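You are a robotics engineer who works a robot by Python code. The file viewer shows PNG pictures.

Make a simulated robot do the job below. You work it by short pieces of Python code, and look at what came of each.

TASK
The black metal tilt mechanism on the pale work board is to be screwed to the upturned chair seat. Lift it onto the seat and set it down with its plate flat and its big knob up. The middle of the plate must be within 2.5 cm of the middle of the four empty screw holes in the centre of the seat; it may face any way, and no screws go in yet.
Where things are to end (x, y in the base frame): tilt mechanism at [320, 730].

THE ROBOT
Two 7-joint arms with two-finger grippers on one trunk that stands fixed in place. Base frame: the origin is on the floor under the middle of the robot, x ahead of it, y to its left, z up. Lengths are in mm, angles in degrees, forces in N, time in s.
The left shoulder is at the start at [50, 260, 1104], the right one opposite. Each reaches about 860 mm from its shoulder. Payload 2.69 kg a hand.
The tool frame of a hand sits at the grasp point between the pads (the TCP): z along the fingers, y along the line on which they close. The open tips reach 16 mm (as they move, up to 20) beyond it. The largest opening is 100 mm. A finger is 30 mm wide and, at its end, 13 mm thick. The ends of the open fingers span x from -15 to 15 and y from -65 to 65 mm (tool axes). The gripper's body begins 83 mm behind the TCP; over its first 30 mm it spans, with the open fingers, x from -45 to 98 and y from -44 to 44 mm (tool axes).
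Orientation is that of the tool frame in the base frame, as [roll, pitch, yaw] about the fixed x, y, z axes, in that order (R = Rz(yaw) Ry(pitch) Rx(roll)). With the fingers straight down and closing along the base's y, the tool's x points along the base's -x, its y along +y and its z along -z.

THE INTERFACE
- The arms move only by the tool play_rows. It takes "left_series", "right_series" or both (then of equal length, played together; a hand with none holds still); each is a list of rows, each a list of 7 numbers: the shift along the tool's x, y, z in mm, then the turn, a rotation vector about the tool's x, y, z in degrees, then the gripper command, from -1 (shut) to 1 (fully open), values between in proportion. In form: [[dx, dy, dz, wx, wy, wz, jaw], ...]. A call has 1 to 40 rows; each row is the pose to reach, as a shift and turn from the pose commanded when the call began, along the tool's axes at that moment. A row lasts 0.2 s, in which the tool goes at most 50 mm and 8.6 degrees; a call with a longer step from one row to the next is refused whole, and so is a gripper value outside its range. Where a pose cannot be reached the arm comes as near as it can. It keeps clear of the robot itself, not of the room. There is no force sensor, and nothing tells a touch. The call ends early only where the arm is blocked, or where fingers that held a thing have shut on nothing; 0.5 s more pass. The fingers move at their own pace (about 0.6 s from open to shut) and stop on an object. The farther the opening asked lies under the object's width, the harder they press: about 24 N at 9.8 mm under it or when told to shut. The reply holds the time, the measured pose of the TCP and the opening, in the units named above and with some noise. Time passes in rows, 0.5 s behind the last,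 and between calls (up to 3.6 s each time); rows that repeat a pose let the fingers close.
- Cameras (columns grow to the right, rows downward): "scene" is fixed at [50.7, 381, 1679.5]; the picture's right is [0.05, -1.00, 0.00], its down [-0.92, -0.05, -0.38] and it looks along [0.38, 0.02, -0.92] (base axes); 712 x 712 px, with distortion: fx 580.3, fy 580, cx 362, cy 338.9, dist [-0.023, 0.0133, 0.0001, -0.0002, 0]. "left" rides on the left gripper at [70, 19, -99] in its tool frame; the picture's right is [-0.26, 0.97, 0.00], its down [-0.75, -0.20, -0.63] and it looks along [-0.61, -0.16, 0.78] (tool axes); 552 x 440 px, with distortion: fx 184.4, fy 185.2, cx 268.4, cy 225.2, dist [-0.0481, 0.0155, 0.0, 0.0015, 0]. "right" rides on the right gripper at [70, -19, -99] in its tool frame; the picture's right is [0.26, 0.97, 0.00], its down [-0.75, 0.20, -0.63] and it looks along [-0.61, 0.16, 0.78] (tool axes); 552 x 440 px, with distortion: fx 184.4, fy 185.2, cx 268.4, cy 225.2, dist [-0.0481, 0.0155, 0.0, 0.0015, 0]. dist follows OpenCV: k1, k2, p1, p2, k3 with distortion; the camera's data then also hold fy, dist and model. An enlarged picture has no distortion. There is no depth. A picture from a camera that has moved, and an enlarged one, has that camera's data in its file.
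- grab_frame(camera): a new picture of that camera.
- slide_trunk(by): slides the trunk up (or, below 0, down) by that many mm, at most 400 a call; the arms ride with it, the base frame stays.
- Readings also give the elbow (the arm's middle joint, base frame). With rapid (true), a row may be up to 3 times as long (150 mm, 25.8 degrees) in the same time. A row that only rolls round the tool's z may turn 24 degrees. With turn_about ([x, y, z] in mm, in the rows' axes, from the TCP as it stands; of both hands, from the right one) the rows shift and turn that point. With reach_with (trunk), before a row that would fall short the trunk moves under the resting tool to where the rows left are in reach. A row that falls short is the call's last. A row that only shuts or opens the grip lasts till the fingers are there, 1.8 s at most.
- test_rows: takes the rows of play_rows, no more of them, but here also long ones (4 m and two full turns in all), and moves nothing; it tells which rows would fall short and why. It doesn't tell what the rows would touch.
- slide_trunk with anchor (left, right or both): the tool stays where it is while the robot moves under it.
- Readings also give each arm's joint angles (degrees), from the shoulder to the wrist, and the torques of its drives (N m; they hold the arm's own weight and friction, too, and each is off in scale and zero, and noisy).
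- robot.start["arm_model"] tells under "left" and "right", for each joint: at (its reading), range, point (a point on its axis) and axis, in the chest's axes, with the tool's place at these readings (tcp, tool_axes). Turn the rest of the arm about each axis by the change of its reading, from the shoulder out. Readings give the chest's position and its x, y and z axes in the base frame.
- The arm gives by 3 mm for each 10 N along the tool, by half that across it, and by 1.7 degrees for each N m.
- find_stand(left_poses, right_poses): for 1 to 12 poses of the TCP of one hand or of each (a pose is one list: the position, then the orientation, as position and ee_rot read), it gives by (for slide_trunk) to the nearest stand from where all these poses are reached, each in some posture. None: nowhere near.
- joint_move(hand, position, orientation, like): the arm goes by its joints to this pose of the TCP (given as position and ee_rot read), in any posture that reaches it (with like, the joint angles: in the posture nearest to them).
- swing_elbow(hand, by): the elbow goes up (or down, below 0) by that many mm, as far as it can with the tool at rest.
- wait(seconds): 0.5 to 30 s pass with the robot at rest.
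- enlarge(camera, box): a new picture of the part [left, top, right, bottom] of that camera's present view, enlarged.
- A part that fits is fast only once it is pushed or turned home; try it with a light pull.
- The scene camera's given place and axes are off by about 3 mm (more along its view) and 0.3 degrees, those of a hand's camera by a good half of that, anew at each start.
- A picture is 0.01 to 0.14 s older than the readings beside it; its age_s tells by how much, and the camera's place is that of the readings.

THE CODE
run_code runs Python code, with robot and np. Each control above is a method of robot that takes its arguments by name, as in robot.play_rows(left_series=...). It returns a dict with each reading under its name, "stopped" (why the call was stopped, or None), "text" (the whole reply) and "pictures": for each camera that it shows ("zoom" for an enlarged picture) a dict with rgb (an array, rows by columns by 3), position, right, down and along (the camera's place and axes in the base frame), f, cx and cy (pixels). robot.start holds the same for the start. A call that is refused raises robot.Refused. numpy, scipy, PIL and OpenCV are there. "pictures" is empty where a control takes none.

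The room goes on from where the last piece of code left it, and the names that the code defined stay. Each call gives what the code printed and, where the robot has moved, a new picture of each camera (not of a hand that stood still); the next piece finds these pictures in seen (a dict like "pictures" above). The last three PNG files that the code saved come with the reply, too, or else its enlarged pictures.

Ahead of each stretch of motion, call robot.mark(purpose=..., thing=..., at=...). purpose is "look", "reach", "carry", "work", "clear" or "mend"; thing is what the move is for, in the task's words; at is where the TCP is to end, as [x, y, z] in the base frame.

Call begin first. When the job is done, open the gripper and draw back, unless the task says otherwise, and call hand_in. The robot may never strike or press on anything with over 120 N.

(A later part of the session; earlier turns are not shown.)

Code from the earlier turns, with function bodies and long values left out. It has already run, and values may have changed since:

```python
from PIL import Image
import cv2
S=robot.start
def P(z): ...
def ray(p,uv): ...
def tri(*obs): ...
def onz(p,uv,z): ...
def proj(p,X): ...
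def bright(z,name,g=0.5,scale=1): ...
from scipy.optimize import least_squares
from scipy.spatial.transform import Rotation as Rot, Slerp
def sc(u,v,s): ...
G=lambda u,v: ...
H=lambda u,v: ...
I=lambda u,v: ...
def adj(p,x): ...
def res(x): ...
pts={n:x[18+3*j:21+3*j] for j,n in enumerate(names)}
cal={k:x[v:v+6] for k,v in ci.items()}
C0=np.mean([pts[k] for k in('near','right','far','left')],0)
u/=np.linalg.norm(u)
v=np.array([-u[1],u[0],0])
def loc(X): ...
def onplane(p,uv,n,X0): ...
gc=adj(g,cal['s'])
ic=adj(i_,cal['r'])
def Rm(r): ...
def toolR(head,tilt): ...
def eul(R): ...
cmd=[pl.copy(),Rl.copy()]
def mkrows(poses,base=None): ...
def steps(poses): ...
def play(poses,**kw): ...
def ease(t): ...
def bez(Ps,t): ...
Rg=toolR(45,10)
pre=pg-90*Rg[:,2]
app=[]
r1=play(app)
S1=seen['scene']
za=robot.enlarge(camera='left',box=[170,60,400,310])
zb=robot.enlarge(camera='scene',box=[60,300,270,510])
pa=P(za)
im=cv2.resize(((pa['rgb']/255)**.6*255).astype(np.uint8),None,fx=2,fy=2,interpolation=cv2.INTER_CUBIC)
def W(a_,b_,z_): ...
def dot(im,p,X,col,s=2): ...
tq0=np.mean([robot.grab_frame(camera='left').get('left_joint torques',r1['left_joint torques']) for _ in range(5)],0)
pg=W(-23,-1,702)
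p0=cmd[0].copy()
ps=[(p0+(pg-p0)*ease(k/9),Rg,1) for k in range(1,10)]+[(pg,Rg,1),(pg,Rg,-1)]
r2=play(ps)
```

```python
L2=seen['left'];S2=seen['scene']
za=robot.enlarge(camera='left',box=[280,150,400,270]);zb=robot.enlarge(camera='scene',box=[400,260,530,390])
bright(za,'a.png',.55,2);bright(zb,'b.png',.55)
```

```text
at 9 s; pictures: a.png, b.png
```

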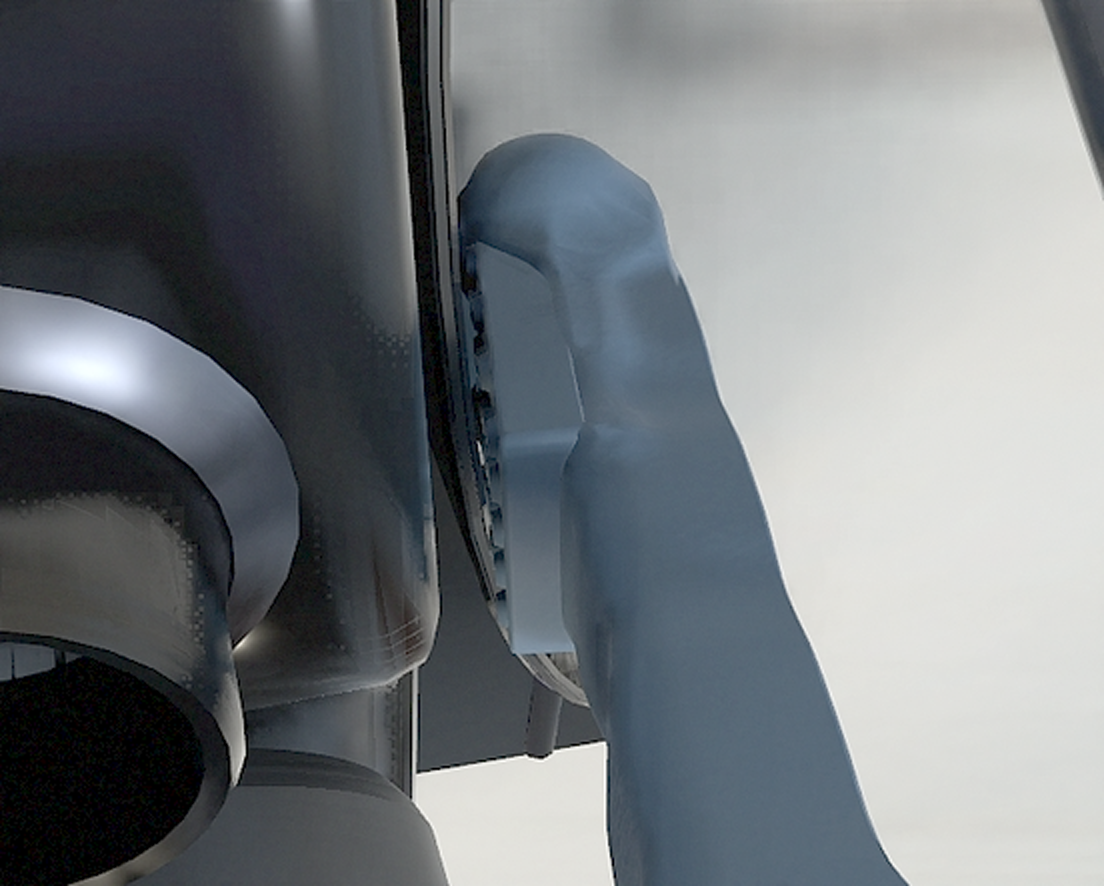

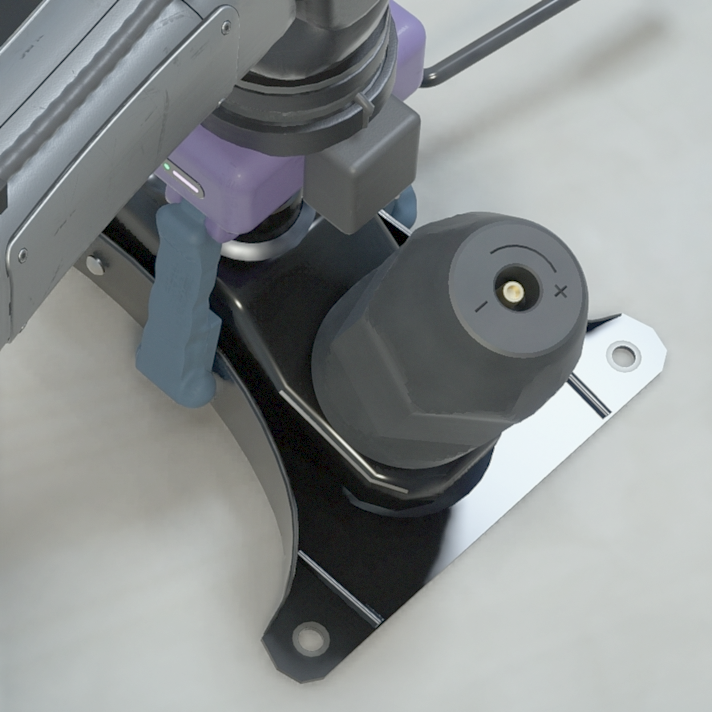

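```python
T=np.array([314.8,734.0,738.5])
pt=T-23*u-1*v;pt[2]=768
robot.mark(purpose='carry',thing='tilt mechanism',at=pt.round(0).tolist())
ps=[(pg+np.array([0,0,40])*ease(k/6),Rg,-1) for k in range(1,7)]
r3=play(ps)
```

```text
t: 10.6
left_position: [532.4, 240.1, 740.5]
left_ee_rot: [-179.8, 10.4, 45.0]
left_gripper_width: 82.1
left_joint angles: [58.2, 36.3, -66.4, 77.7, 74.8, -89.5, -98.7]
left_joint torques: [34.97, 2.46, 12.43, 7.19, 0.6, -0.03, -0.03]
left_elbow: [286.6, 438.6, 966.0]
right_position: [306.2, 50.0, 1007.3]
right_ee_rot: [180.0, -0.1, 180.0]
right_gripper_width: 99.9
right_joint angles: [101.2, 3.4, -79.9, 107.8, -76.0, 96.7, -73.9]
right_joint torques: [12.1, 0.78, 7.29, -1.48, -0.06, 0.04, 0.0]
right_elbow: [373.0, -259.2, 1173.5]
left joints allow a turn about the tool's z of: [70.0, -290.0]
trunk travel left (down, up): [-162.0, 161.0]
chest position: [2.1, 0.6, 1103.1]
chest axes: [[1.0, 0.0, -0.0013], [0.0, 1.0, -0.0006], [0.0013, 0.0006, 1.0]]
at 11 s; pictures: scene, left
```

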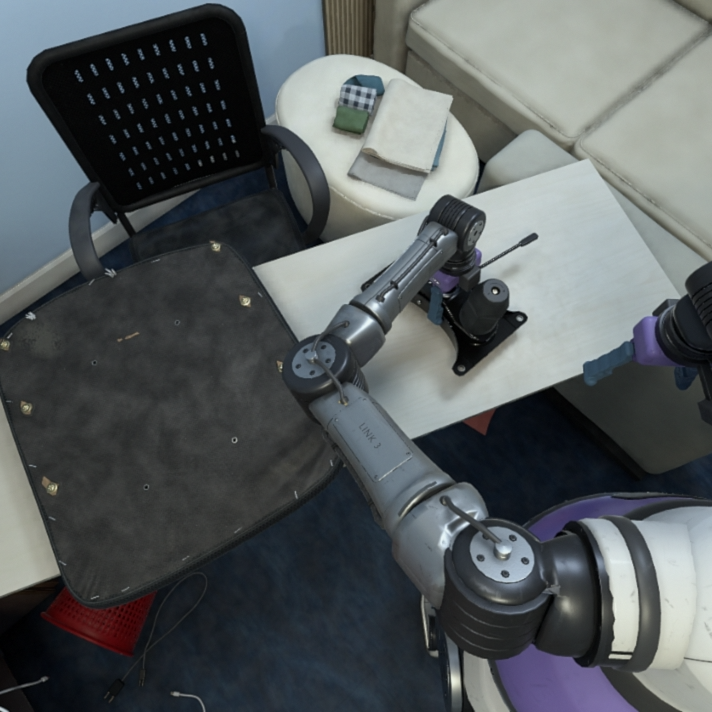

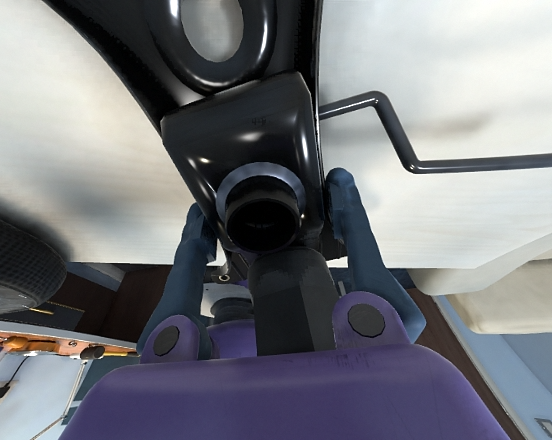

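```python
L3=seen['left'];S3=seen['scene']
zc=robot.enlarge(camera='scene',box=[350,200,550,400]);zd=robot.enlarge(camera='right',box=[235,165,365,295]);ze=robot.enlarge(camera='left',box=[280,150,400,270])
bright(zc,'a.png',.55,1.5);bright(zd,'b.png',.55,2);bright(ze,'c.png',.55,2)
```

```text
at 11 s; pictures: a.png, b.png, c.png
```

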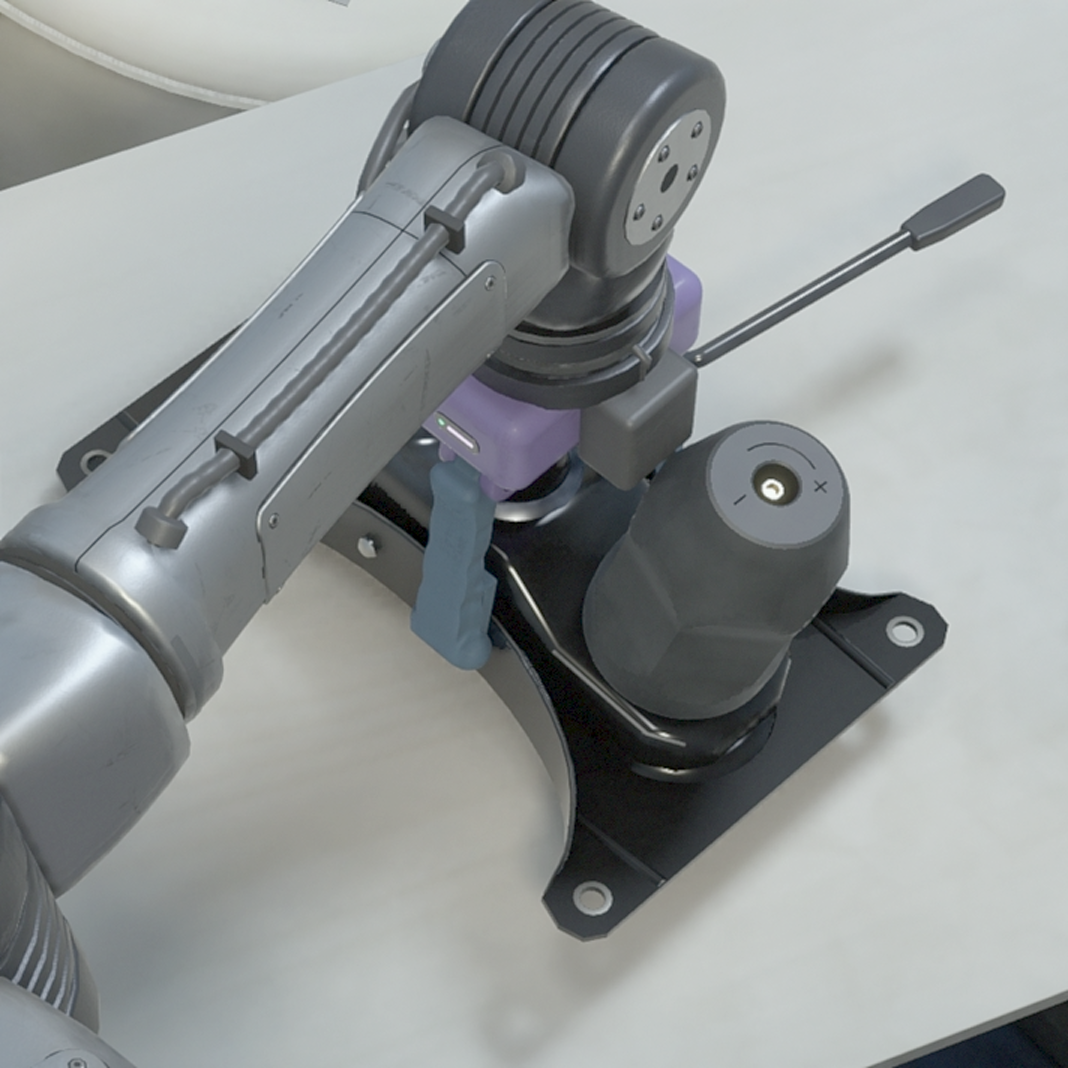

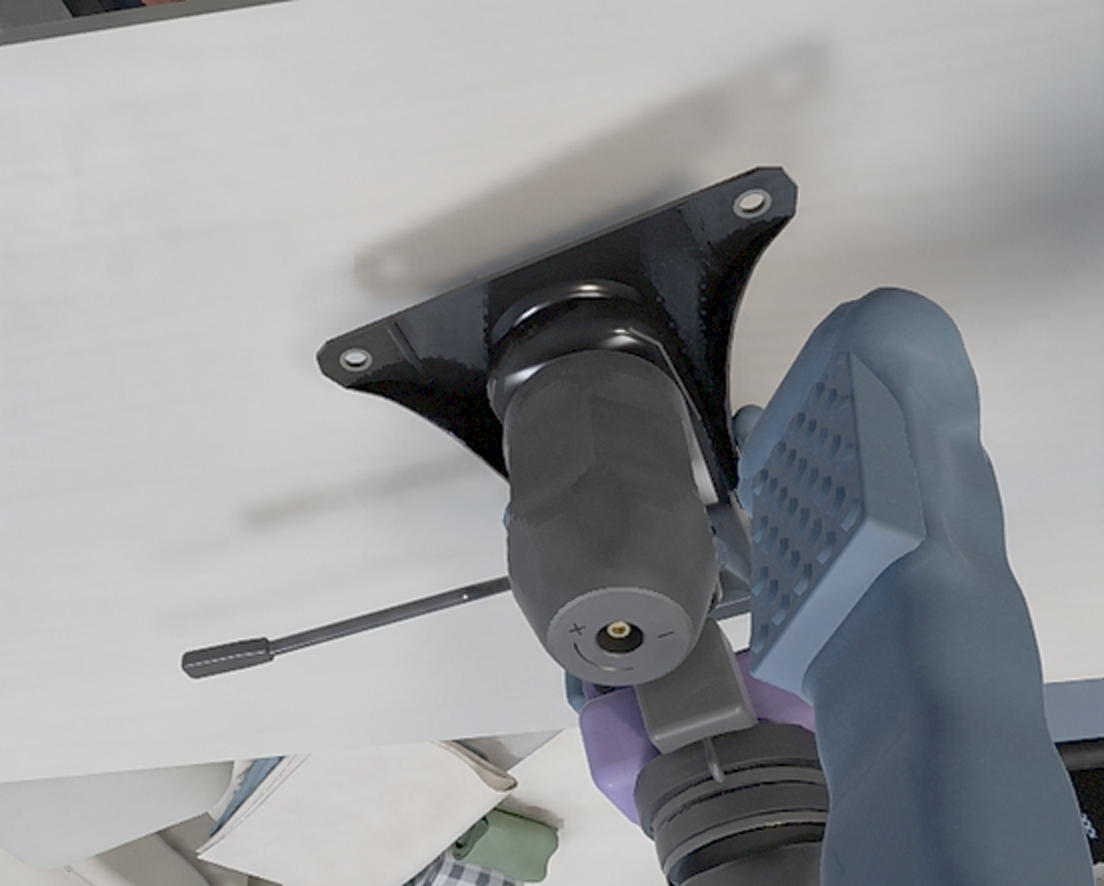

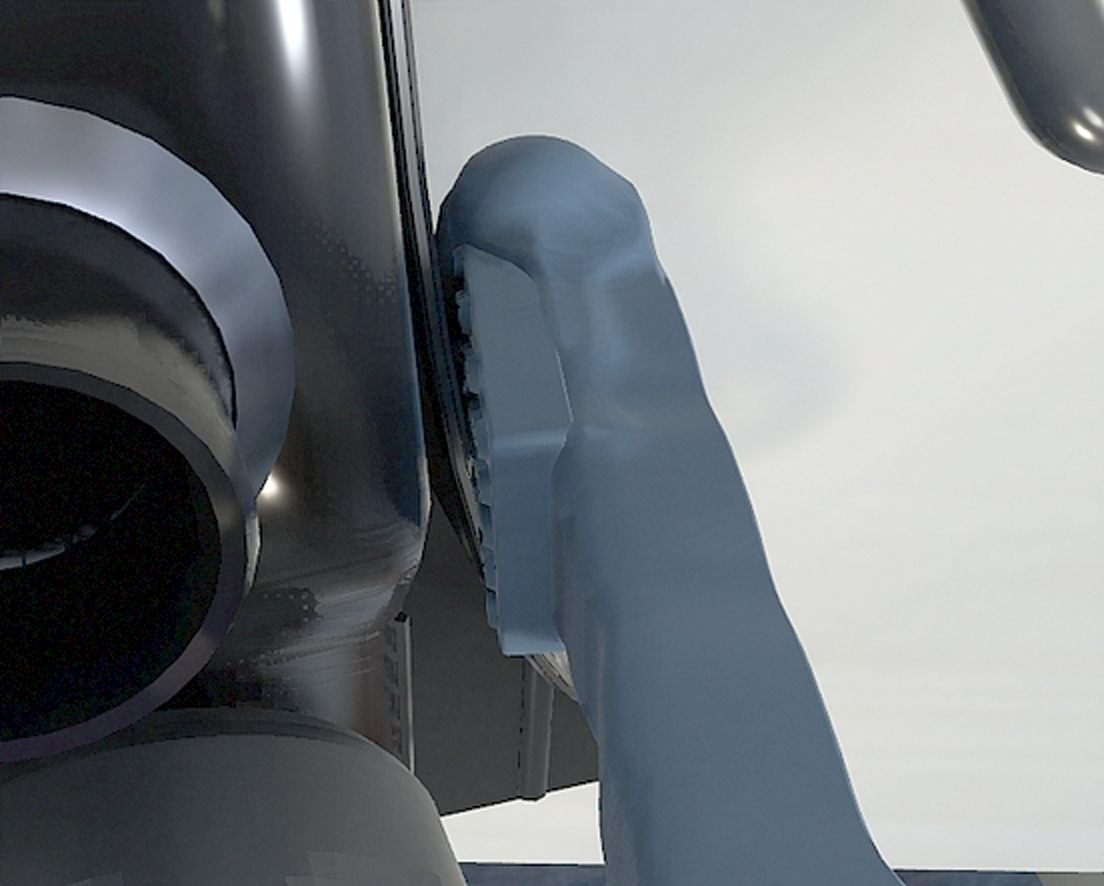

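```python
model={n:np.array([(pts[n]-C0)@u,(pts[n]-C0)@v,pts[n][2]-672.5]) for n in pts}
def fitpose(ob,x0):
    def rs(x):
        R=Rm(x[3:]);return np.concatenate([proj(p,x[:3]+R@model[n])-np.array(uv) for n,p,uv in ob])
    s=least_squares(rs,x0,loss='soft_l1');return s.x,rs(s.x).round(1)
pc=adj(P(zc),cal['s']);pd_=adj(P(zd),cal['r'])
ob=[(n,pc,sc(*uv,1.5)) for n,uv in [('near',(593,898)),('right',(905,631)),('brass',(772,488)),('knobplus',(820,486)),('knobminus',(740,500)),('riv2',(367,546)),('left',(97,464))]]
ob+=[(n,pd_,sc(*uv,2)) for n,uv in [('near',(752,203)),('right',(355,359)),('brass',(619,629)),('knobplus',(576,629)),('knobminus',(666,635))]]
xx,rr=fitpose(ob,np.r_[C0,0,0,45]);print(xx.round(1),rr)
R=Rm(xx[3:])
for q in [(133,85,0),(133,-85,0),(-133,85,0),(-133,-85,0)]: print((xx[:3]+R@q).round(1))
print('tcp in mech',R.T@(np.array(r3['left_position'])-xx[:3]))
# load from torques
am=S['arm_model']['left']
def fk(q):
    pts_=[np.array(p,float) for p in am['point']];ax=[np.array(p,float) for p in am['axis']];t=np.array(am['tcp'],float)
    for k in range(7):
        Rk=Rot.from_rotvec(ax[k]*np.radians(q[k]-am['at'][k])).as_matrix()
        for m in range(k+1,7): pts_[m]=pts_[k]+Rk@(pts_[m]-pts_[k]);ax[m]=Rk@ax[m]
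        t=pts_[k]+Rk@(t-pts_[k])
    return pts_,ax,t
pp,ax,t=fk(r3['left_joint angles'])
print('Nm per N',np.array([ax[k]@np.cross(t-pp[k],[0,0,1])/1000 for k in range(7)]).round(3))
print(np.array(r3['left_joint torques'])-r1['left_joint torques'])
```

```text
[542.  256.2 700.5   4.6   8.5  45. ] [ 0.5 -0.4 -0.4 -0.7  0.5 -0.2  0.3 -0.8  0.1 -1.2 -0.2  0.4  1.3 -0.1
  0.6 -0.3  1.6 -0.2  0.2 -1.   1.3 -1.1  0.5 -1.1]
[575.8 409.9 687.5]
[694.2 288.7 674. ]
[389.8 223.8 727. ]
[508.3 102.6 713.4]
tcp in mech [-23.92915091  -1.6034216   37.13730216]
Nm per N [ 0.481 -0.011  0.299  0.135  0.036 -0.006 -0.   ]
[10.24  0.54  5.03  3.54  0.45  0.03 -0.02]
at 11 s; pictures: none, as the robot has not moved
```

```python
R3=Rm(r3['left_ee_rot']);p3=np.array(r3['left_position'])
for s_,r_ in [((629,425),(755,722)),((697,370),(661,750)),((628,490),(715,620))]:
    X,er=tri((pc,sc(*s_,1.5)),(pd_,sc(*r_,2)));print('box',(R3.T@(X-p3)).round(1),er)
for xx_ in (12,15,18):
  print(xx_,[(R3.T@(onplane(L3,uv,R3[:,0],p3+xx_*R3[:,0])-p3)).round(1) for uv in [(366,321),(166,340),(360,291),(176,314),(333,315)]])
pe=P(ze)
for xx_ in (10,11,12):
  print('pad',xx_,[(R3.T@(onplane(pe,sc(*uv,2),R3[:,0],p3+s_*xx_*R3[:,0])-p3)).round(1) for uv,s_ in [((466,247),1),((492,437),1),((503,655),-1)]])
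# knob outline in the mid plane from the start pictures
for uv in [(612,552),(688,718),(845,735)]:
    print([loc(onz(gc,sc(*uv,1.5),zz)) for zz in (765,775,785)])
print(loc(tri((gc,sc(688,718,1.5)),(ic,sc(638,290,2)))[0]),tri((gc,sc(688,718,1.5)),(ic,sc(638,290,2)))[1])
print(loc(tri((gc,sc(845,735,1.5)),(ic,sc(468,240,2)))[0]),tri((gc,sc(845,735,1.5)),(ic,sc(468,240,2)))[1])
zf=robot.enlarge(camera='left',box=[130,40,450,300]);bright(zf,'a.png',.5,2)
```

```text
box [ -47.6  -19.7 -123.5] [0.8, 0.8]
box [ -47.8    9.8 -122.8] [1.2, 1.2]
box [-46.9 -17.8 -86.5] [0.4, 0.4]
12 [array([ 12. ,  31.2, -75.9]), array([ 12. , -34. , -75.1]), array([ 12. ,  32.8, -66.7]), array([ 12. , -33.9, -66. ]), array([ 12. ,  22.8, -73. ])]
15 [array([ 15. ,  30.5, -77. ]), array([ 15. , -31.3, -76.3]), array([ 15. ,  32.1, -68.4]), array([ 15. , -31.2, -67.7]), array([ 15. ,  22.5, -74.3])]
18 [array([ 18. ,  29.9, -78.2]), array([ 18. , -28.6, -77.5]), array([ 18. ,  31.3, -70. ]), array([ 18. , -28.5, -69.4]), array([ 18. ,  22.3, -75.7])]
pad 10 [array([10. , 42.1,  8.5]), array([ 10. ,  36.9, -19. ]), array([-10. ,  36.4, -20.9])]
pad 11 [array([11. , 41.7,  6.7]), array([ 11. ,  36.6, -20.4]), array([-11. ,  36.6, -20. ])]
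pad 12 [array([12. , 41.3,  4.9]), array([ 12. ,  36.3, -21.7]), array([-12. ,  36.8, -19. ])]
[array([-68.7,  15.9, 765. ]), array([-70.7,  20.5, 775. ]), array([-72.9,  25.1, 785. ])]
[array([-102.6,   30.3,  765. ]), array([-104.3,   34.7,  775. ]), array([-106.1,   39.2,  785. ])]
[array([-125. ,   10.7,  765. ]), array([-126.5,   15.3,  775. ]), array([-128. ,   19.9,  785. ])]
[-103.7   33.1  770.7] [0.3, 0.3]
[-124.1    8.3  760.6] [0.4, 0.4]
at 11 s; pictures: a.png
```

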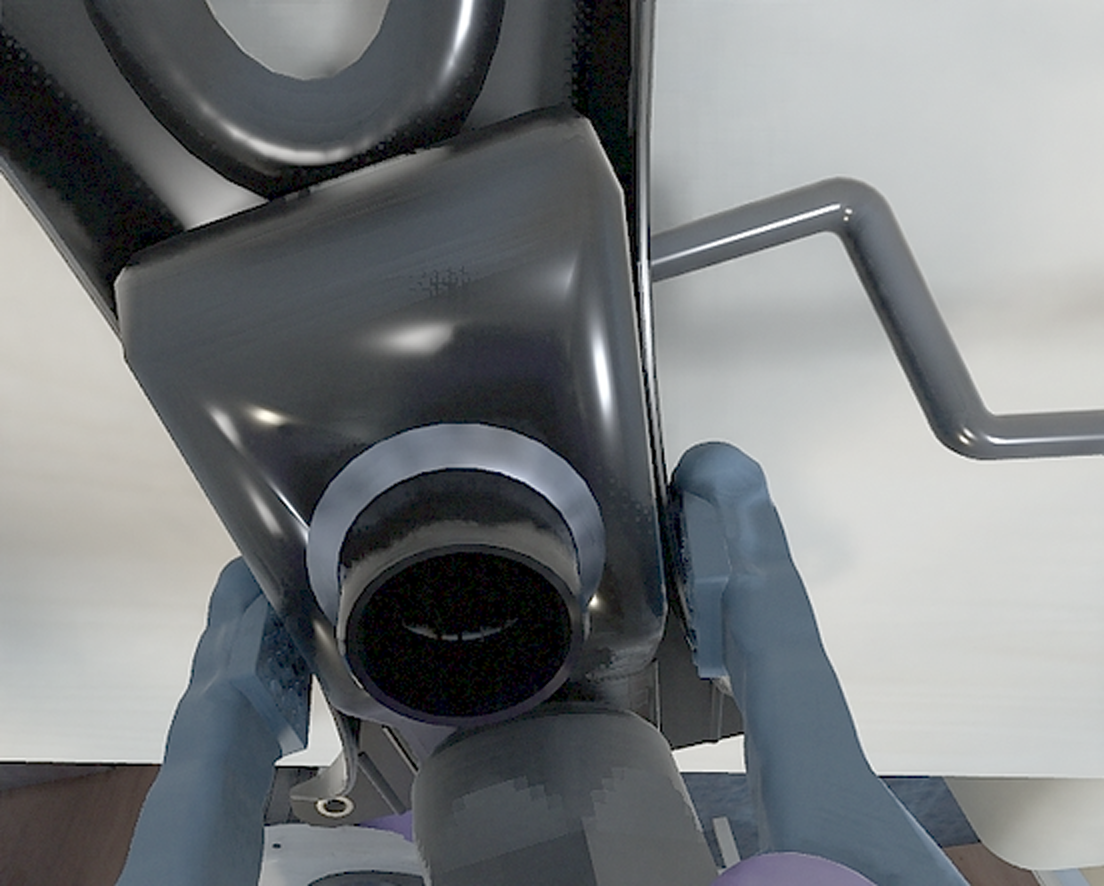

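```python
pdn=W(-23,-1,709)
robot.mark(purpose='mend',thing='tilt mechanism',at=W(-8,-1,693).round(0).tolist())
p0=cmd[0].copy()
ps=[(p0+(pdn-p0)*ease(k/7),Rg,-1) for k in range(1,8)]+[(pdn,Rg,-1),(pdn,Rg,1)]
r4=play(ps)
zc=robot.enlarge(camera='scene',box=[350,200,550,400]);zd=robot.enlarge(camera='right',box=[235,165,365,295]);zf=robot.enlarge(camera='left',box=[130,40,450,300])
bright(zc,'a.png',.55,1.5);bright(zd,'b.png',.55,2);bright(zf,'c.png',.55,2)
```

```text
t: 12.8
left_position: [533.5, 239.9, 709.8]
left_ee_rot: [179.6, 10.3, 44.8]
left_gripper_width: 100.0
left_joint angles: [55.8, 35.0, -67.0, 74.4, 73.2, -85.9, -101.0]
left_joint torques: [25.24, 2.05, 6.71, 3.99, 0.18, -0.2, 0.09]
left_elbow: [287.4, 431.7, 954.6]
right_position: [304.0, 50.0, 1008.0]
right_ee_rot: [180.0, 0.0, 180.0]
right_gripper_width: 99.9
right_joint angles: [101.1, 3.4, -80.0, 107.8, -76.0, 96.6, -73.9]
right_joint torques: [13.16, 1.04, 7.11, -1.48, 0.0, 0.1, 0.06]
right_elbow: [373.0, -259.2, 1173.5]
left joints allow a turn about the tool's z of: [70.0, -310.0]
trunk travel left (down, up): [-162.0, 161.0]
chest position: [-0.1, -0.4, 1103.5]
chest axes: [[1.0, 0.0, -0.0001], [0.0, 1.0, -0.0001], [0.0001, 0.0001, 1.0]]
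at 13 s; pictures: scene, left, a.png, b.png, c.png
```

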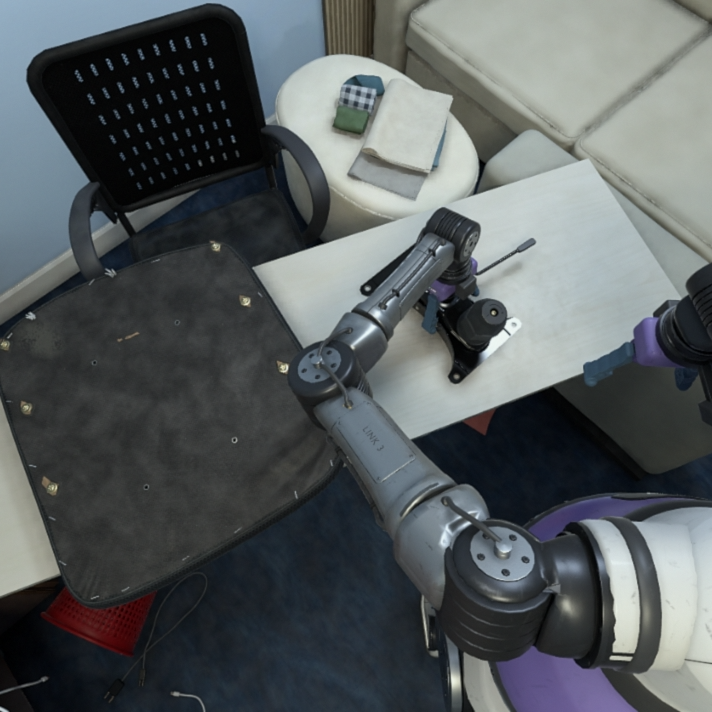

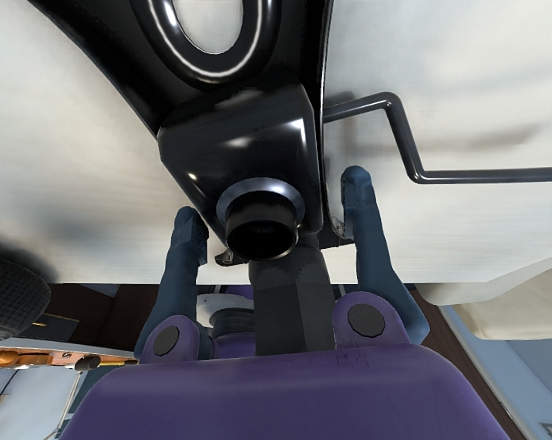

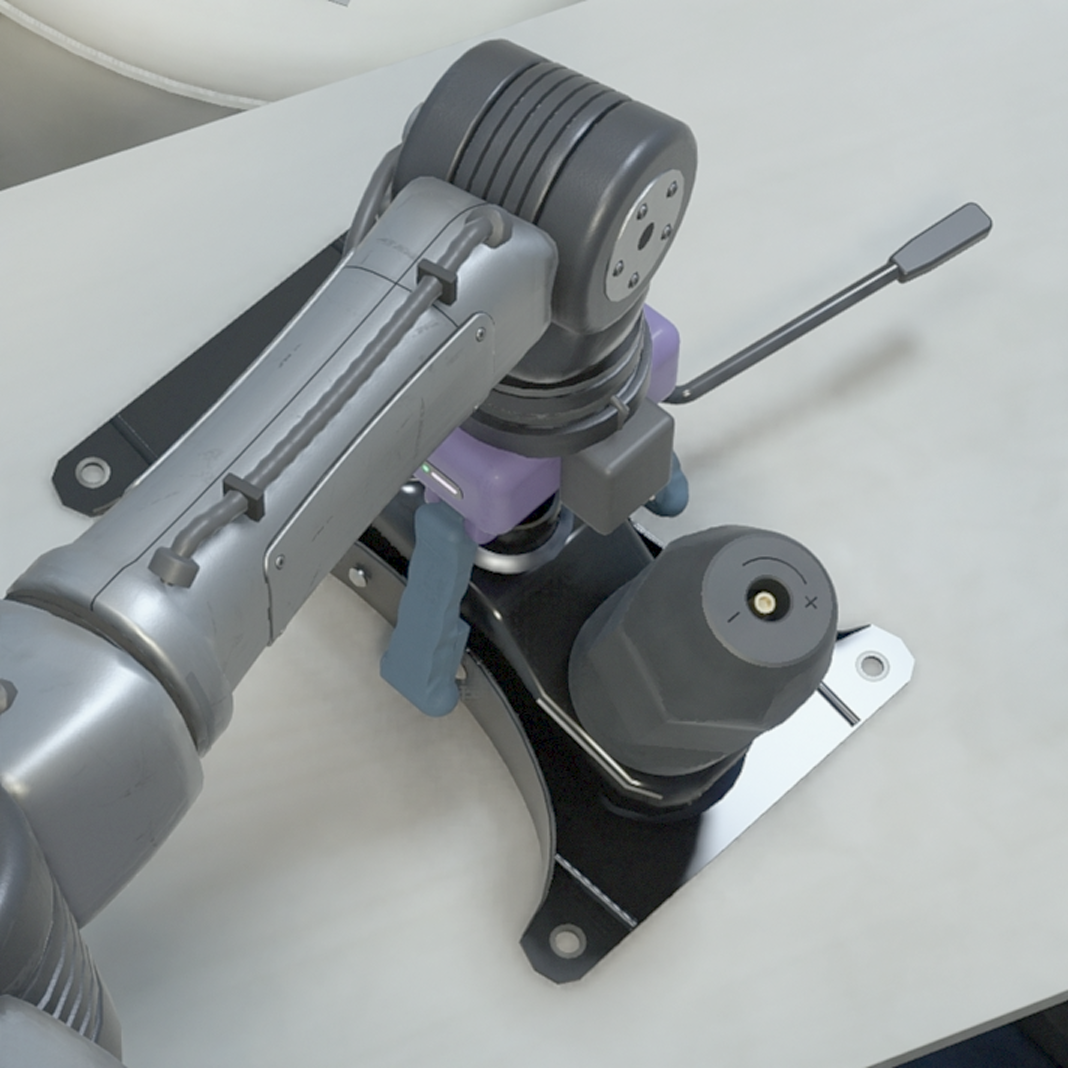

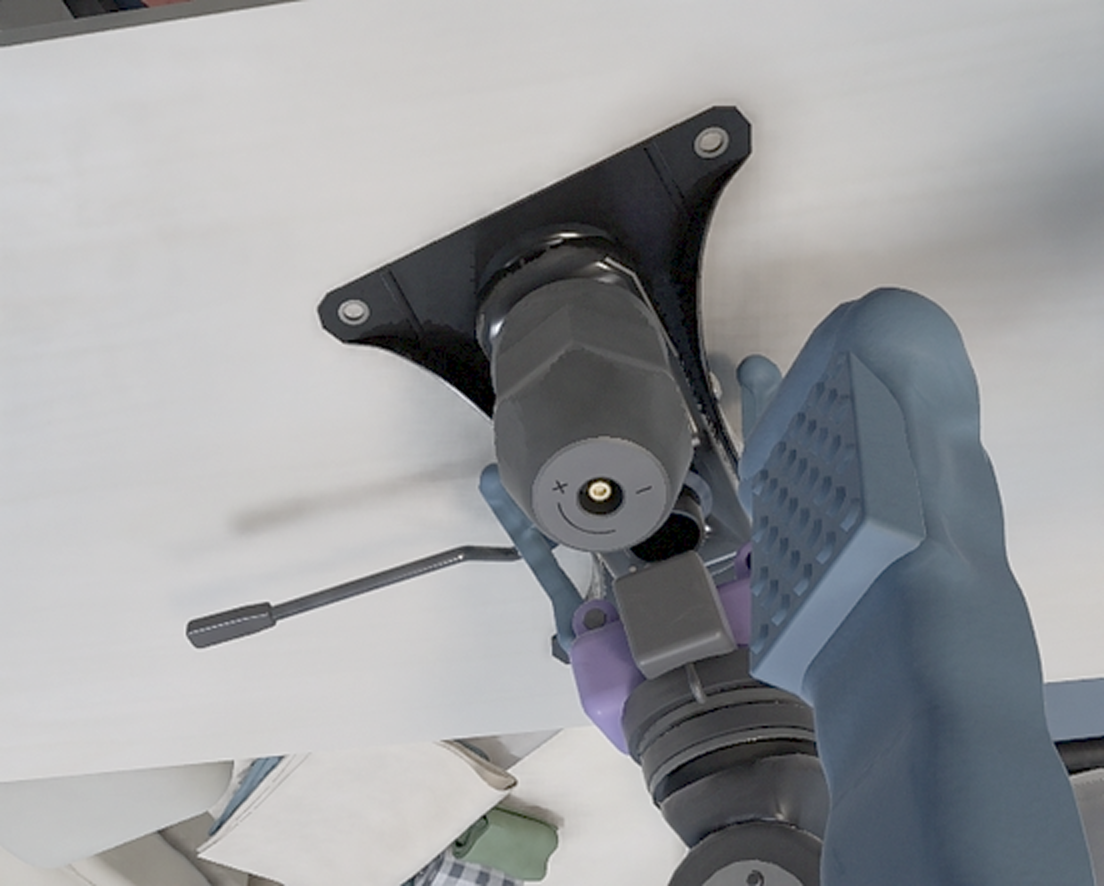

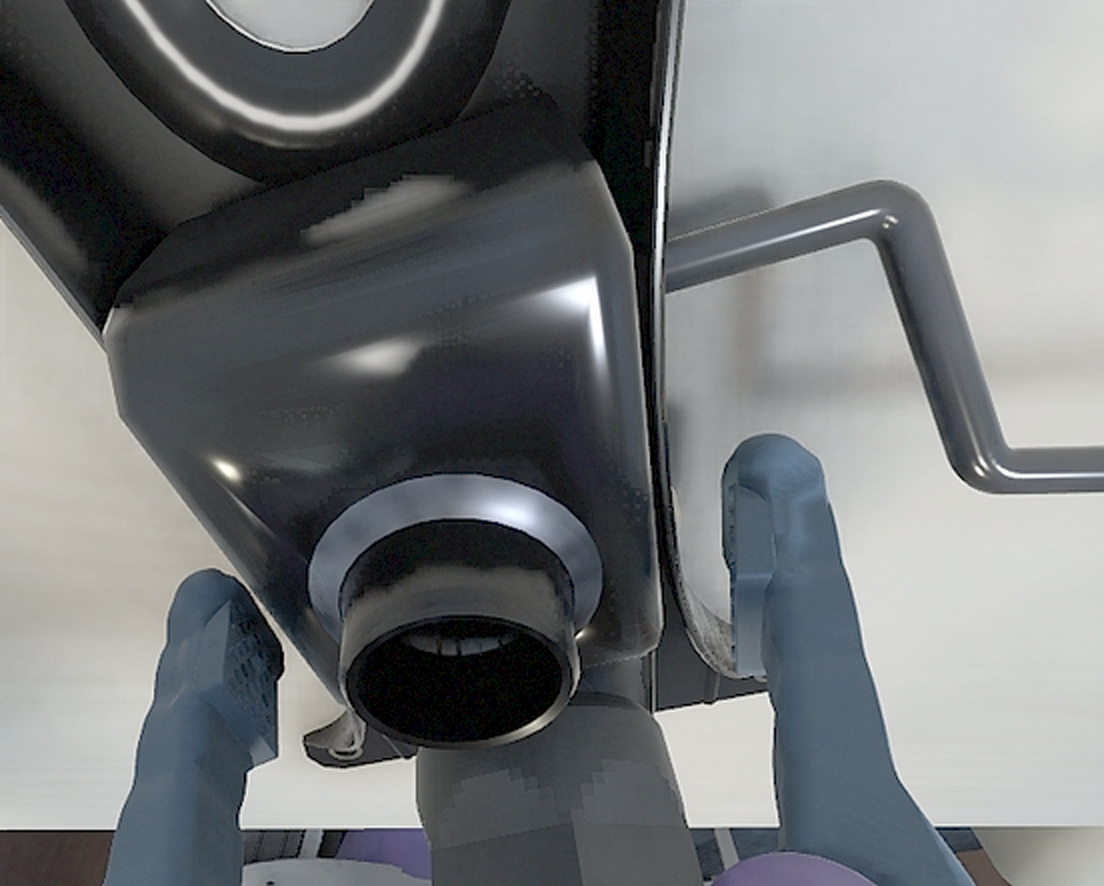

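```python
L4=seen['left']
pc=adj(P(zc),cal['s']);pd_=adj(P(zd),cal['r']);pf=P(zf)
ob=[(n,pc,sc(*uv,1.5)) for n,uv in [('near',(567,941)),('right',(871,664)),('brass',(764,602)),('knobplus',(811,602)),('knobminus',(733,617)),('riv2',(358,577)),('left',(92,472))]]
ob+=[(n,pd_,sc(*uv,2)) for n,uv in [('near',(711,142)),('right',(353,311)),('brass',(599,491)),('knobplus',(560,487)),('knobminus',(644,490))]]
xx,rr=fitpose(ob,np.r_[C0,0,0,45]);print(xx.round(1),rr)
X,er=tri((pa,sc(488,400,2)),(pf,sc(461,681,2)));print('tube',loc(X),er)
X,er=tri((pa,sc(752,114,2)),(pf,sc(893,207,2)));print('lev1',loc(X),er)
X,er=tri((pa,sc(818,286,2)),(pf,sc(982,470,2)));print('lev2',loc(X),er)
X,er=tri((pa,sc(387,572,2)),(pf,sc(343,751,2)));print('near',loc(X),er)
X,er=tri((pa,sc(392,19,2)),(pf,sc(298,49,2)));print('big hole edge',loc(X),er)
X,er=tri((pa,sc(564,84,2)),(pf,sc(596,165,2)));print('hc1',loc(X),er)
print(loc(np.array(r4['left_position'])),loc(np.array(r2['left_position'])),loc(np.array(r1['left_position'])),loc(pre))
for uv in [(667,250),(666,400),(672,520)]: print(loc(onz(pf,sc(*uv,2),713)))
for uv in [(0,212),(100,335)]: print(loc(onz(pf,sc(*uv,2),708)))
for uv in [(120,415),(225,550),(631,245),(660,600)]: print(loc(onz(pf,sc(*uv,2),725)))
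```

```text
[ 5.474e+02  2.583e+02  6.723e+02  0.000e+00 -1.000e-01  4.500e+01] [ 0.8 -0.2  0.3  0.3  0.3 -0.4 -0.3 -0.6  0.3 -0.5 -0.8 -0.3  0.3 -0.1
  0.2 -0.3  1.1  0.3  0.4 -0.8  0.3 -0.8  0.1 -0.7]
tube [ -5.7  -0.9 740.1] [0.1, 0.1]
lev1 [ 23.5 -75.4 694.1] [0.0, 0.0]
lev2 [-13.1 -88.2 713.2] [0.3, 0.3]
near [-124.6   78.6  670.5] [0.5, 0.5]
big hole edge [ 58.8   4.  665.1] [0.5, 0.5]
hc1 [ 45.8 -30.9 718.2] [0.0, 0.0]
[-21.5  -3.1 709.8] [-24.3  -0.8 701.1] [ -8.3  -0.8 790.2] [ -7.4   0.  790.6]
[ 33.9 -39.  713. ]
[ 14.4 -38.3 713. ]
[ -8.3 -38.6 713. ]
[ 57.3  35.5 708. ]
[ 42.5  34.4 708. ]
[ 38.4  27.9 725. ]
[ 16.3  27.9 725. ]
[ 39.8 -32.6 725. ]
[-14.3 -33.5 725. ]
at 13 s; pictures: none, as the robot has not moved
```

```python
pg2=W(-7.5,-1,692);Rg2=toolR(45,2)
robot.mark(purpose='mend',thing='tilt mechanism',at=pg2.round(0).tolist())
p0=cmd[0].copy()
ps=[(p0+(pg2-p0)*ease(k/6),toolR(45,10-8*ease(k/6)),1) for k in range(1,7)]+[(pg2,Rg2,1),(pg2,Rg2,-1)]
r5=play(ps)
zc=robot.enlarge(camera='scene',box=[350,200,550,400]);ze=robot.enlarge(camera='left',box=[280,150,400,270])
bright(zc,'a.png',.55,1.5);bright(ze,'c.png',.55,2)
```

```text
t: 15.1
left_position: [540.8, 250.3, 691.8]
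left_ee_rot: [179.9, 2.0, 44.8]
left_gripper_width: 88.3
left_joint angles: [55.3, 35.0, -69.8, 75.7, 65.2, -82.3, -97.9]
left_joint torques: [23.95, 3.9, 6.71, 2.94, -0.24, -0.55, 0.0]
left_elbow: [284.6, 433.1, 950.4]
right_position: [303.9, 49.8, 1008.3]
right_ee_rot: [180.0, 0.0, 180.0]
right_gripper_width: 99.9
right_joint angles: [101.2, 3.4, -79.9, 107.8, -76.0, 96.6, -73.9]
right_joint torques: [13.31, 0.56, 6.97, -1.61, -0.04, 0.08, -0.03]
right_elbow: [373.0, -259.2, 1173.5]
left joints allow a turn about the tool's z of: [70.0, -310.0]
trunk travel left (down, up): [-162.0, 161.0]
chest position: [-0.2, -0.7, 1103.4]
chest axes: [[1.0, 0.0, 0.0], [0.0, 1.0, 0.0002], [0.0, -0.0002, 1.0]]
at 15 s; pictures: scene, left, a.png, c.png
```

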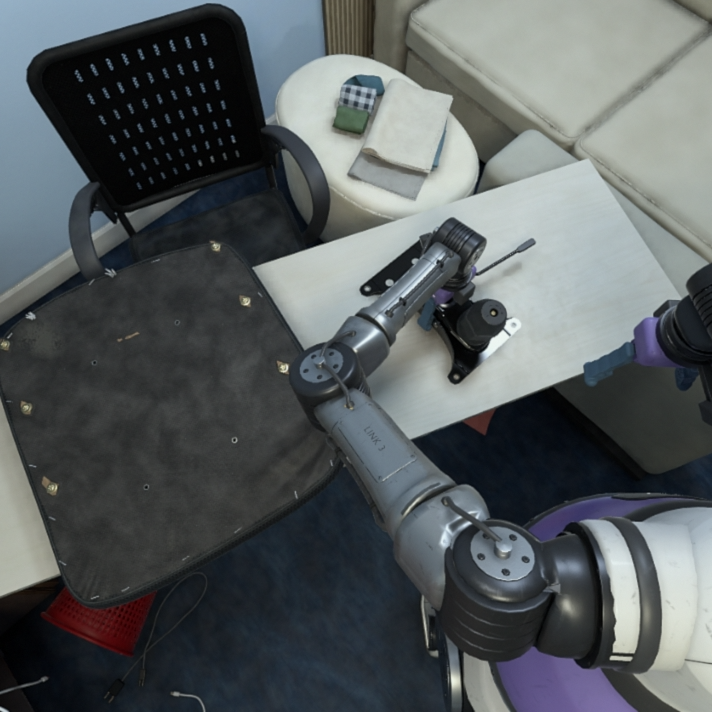

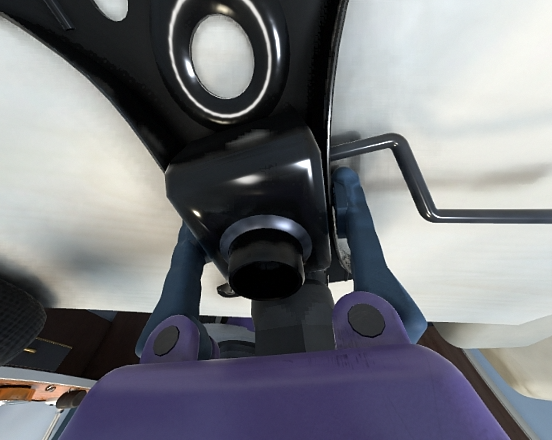

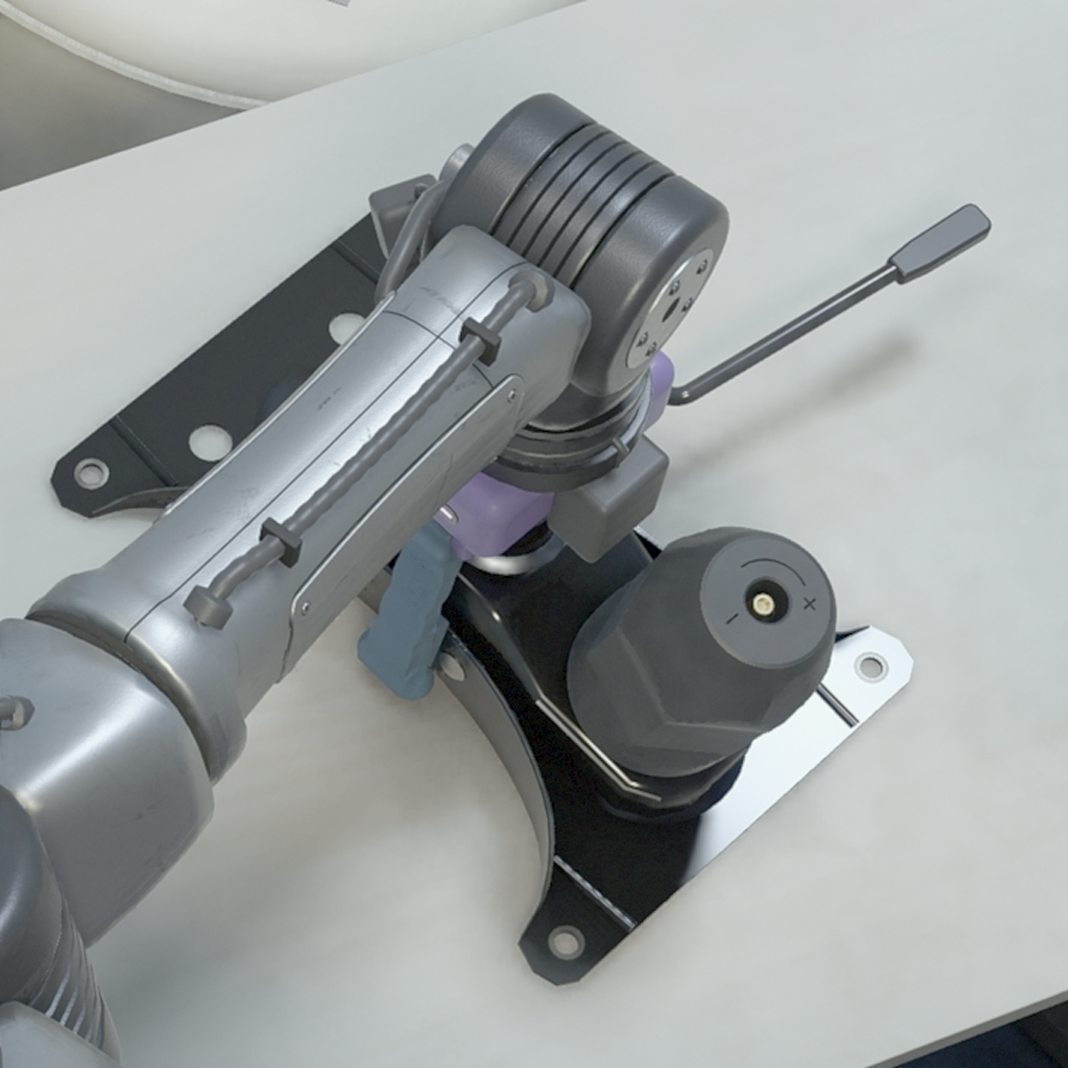

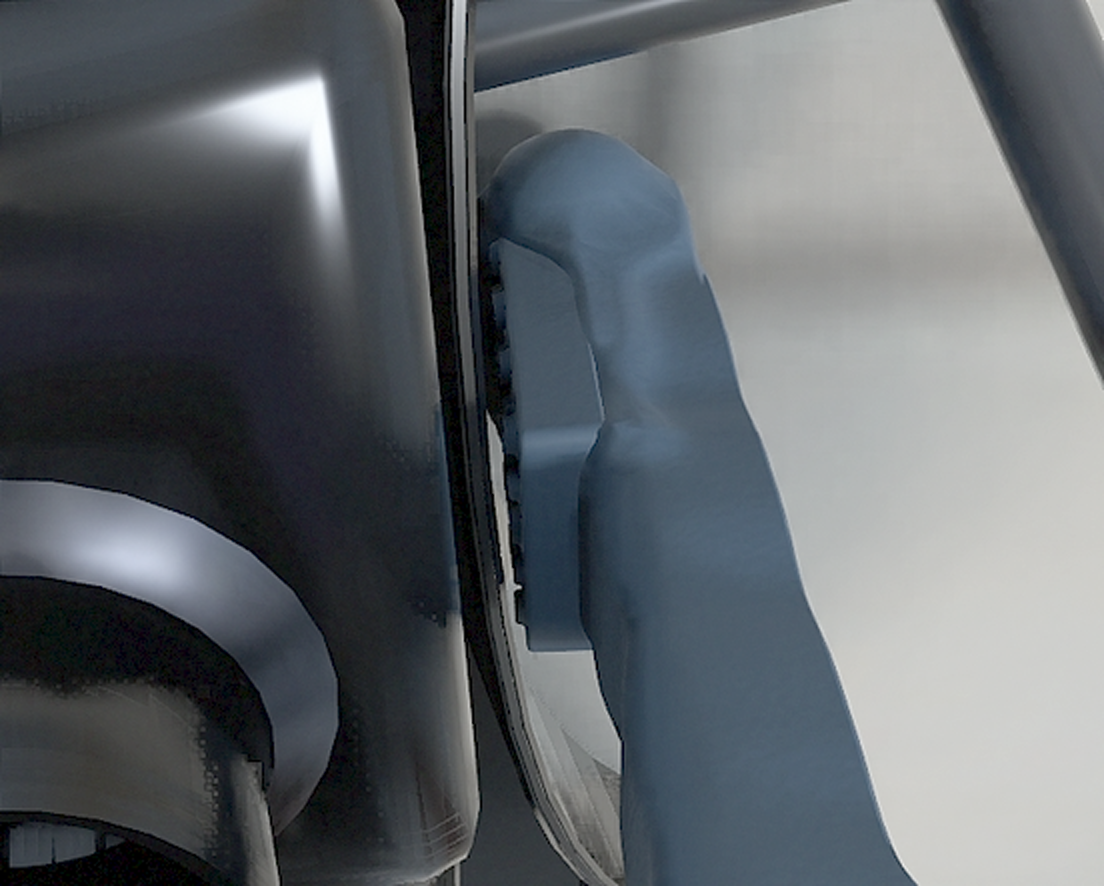

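```python
L5=seen['left']
pt=T-8.5*u-1*v;pt[2]=758
robot.mark(purpose='carry',thing='tilt mechanism',at=pt.round(0).tolist())
ps=[(pg2+np.array([0,0,35])*ease(k/7),Rg2,-1) for k in range(1,8)]
r6=play(ps)
zc=robot.enlarge(camera='scene',box=[350,200,550,400]);zd=robot.enlarge(camera='right',box=[235,165,365,295]);ze=robot.enlarge(camera='left',box=[280,150,400,270])
bright(zc,'a.png',.55,1.5);bright(zd,'b.png',.55,2);bright(ze,'c.png',.55,2)
```

```text
t: 17.0
left_position: [542.6, 250.3, 724.6]
left_ee_rot: [179.9, 1.8, 44.9]
left_gripper_width: 81.1
left_joint angles: [58.1, 36.8, -69.3, 79.6, 67.1, -85.9, -96.3]
left_joint torques: [35.64, 2.59, 12.48, 7.31, 0.33, -0.18, 0.05]
left_elbow: [284.9, 442.1, 964.0]
right_position: [304.7, 50.5, 1006.8]
right_ee_rot: [180.0, -0.1, 180.0]
right_gripper_width: 99.9
right_joint angles: [101.2, 3.4, -79.9, 107.8, -76.0, 96.6, -73.9]
right_joint torques: [13.93, 1.0, 7.31, -1.69, -0.02, 0.18, -0.05]
right_elbow: [371.5, -257.5, 1170.5]
left joints allow a turn about the tool's z of: [80.0, -310.0]
trunk travel left (down, up): [-162.0, 161.0]
chest position: [1.8, -0.3, 1103.9]
chest axes: [[1.0, 0.0, -0.0013], [0.0, 1.0, -0.0006], [0.0013, 0.0006, 1.0]]
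at 17 s; pictures: scene, left, a.png, b.png, c.png
```

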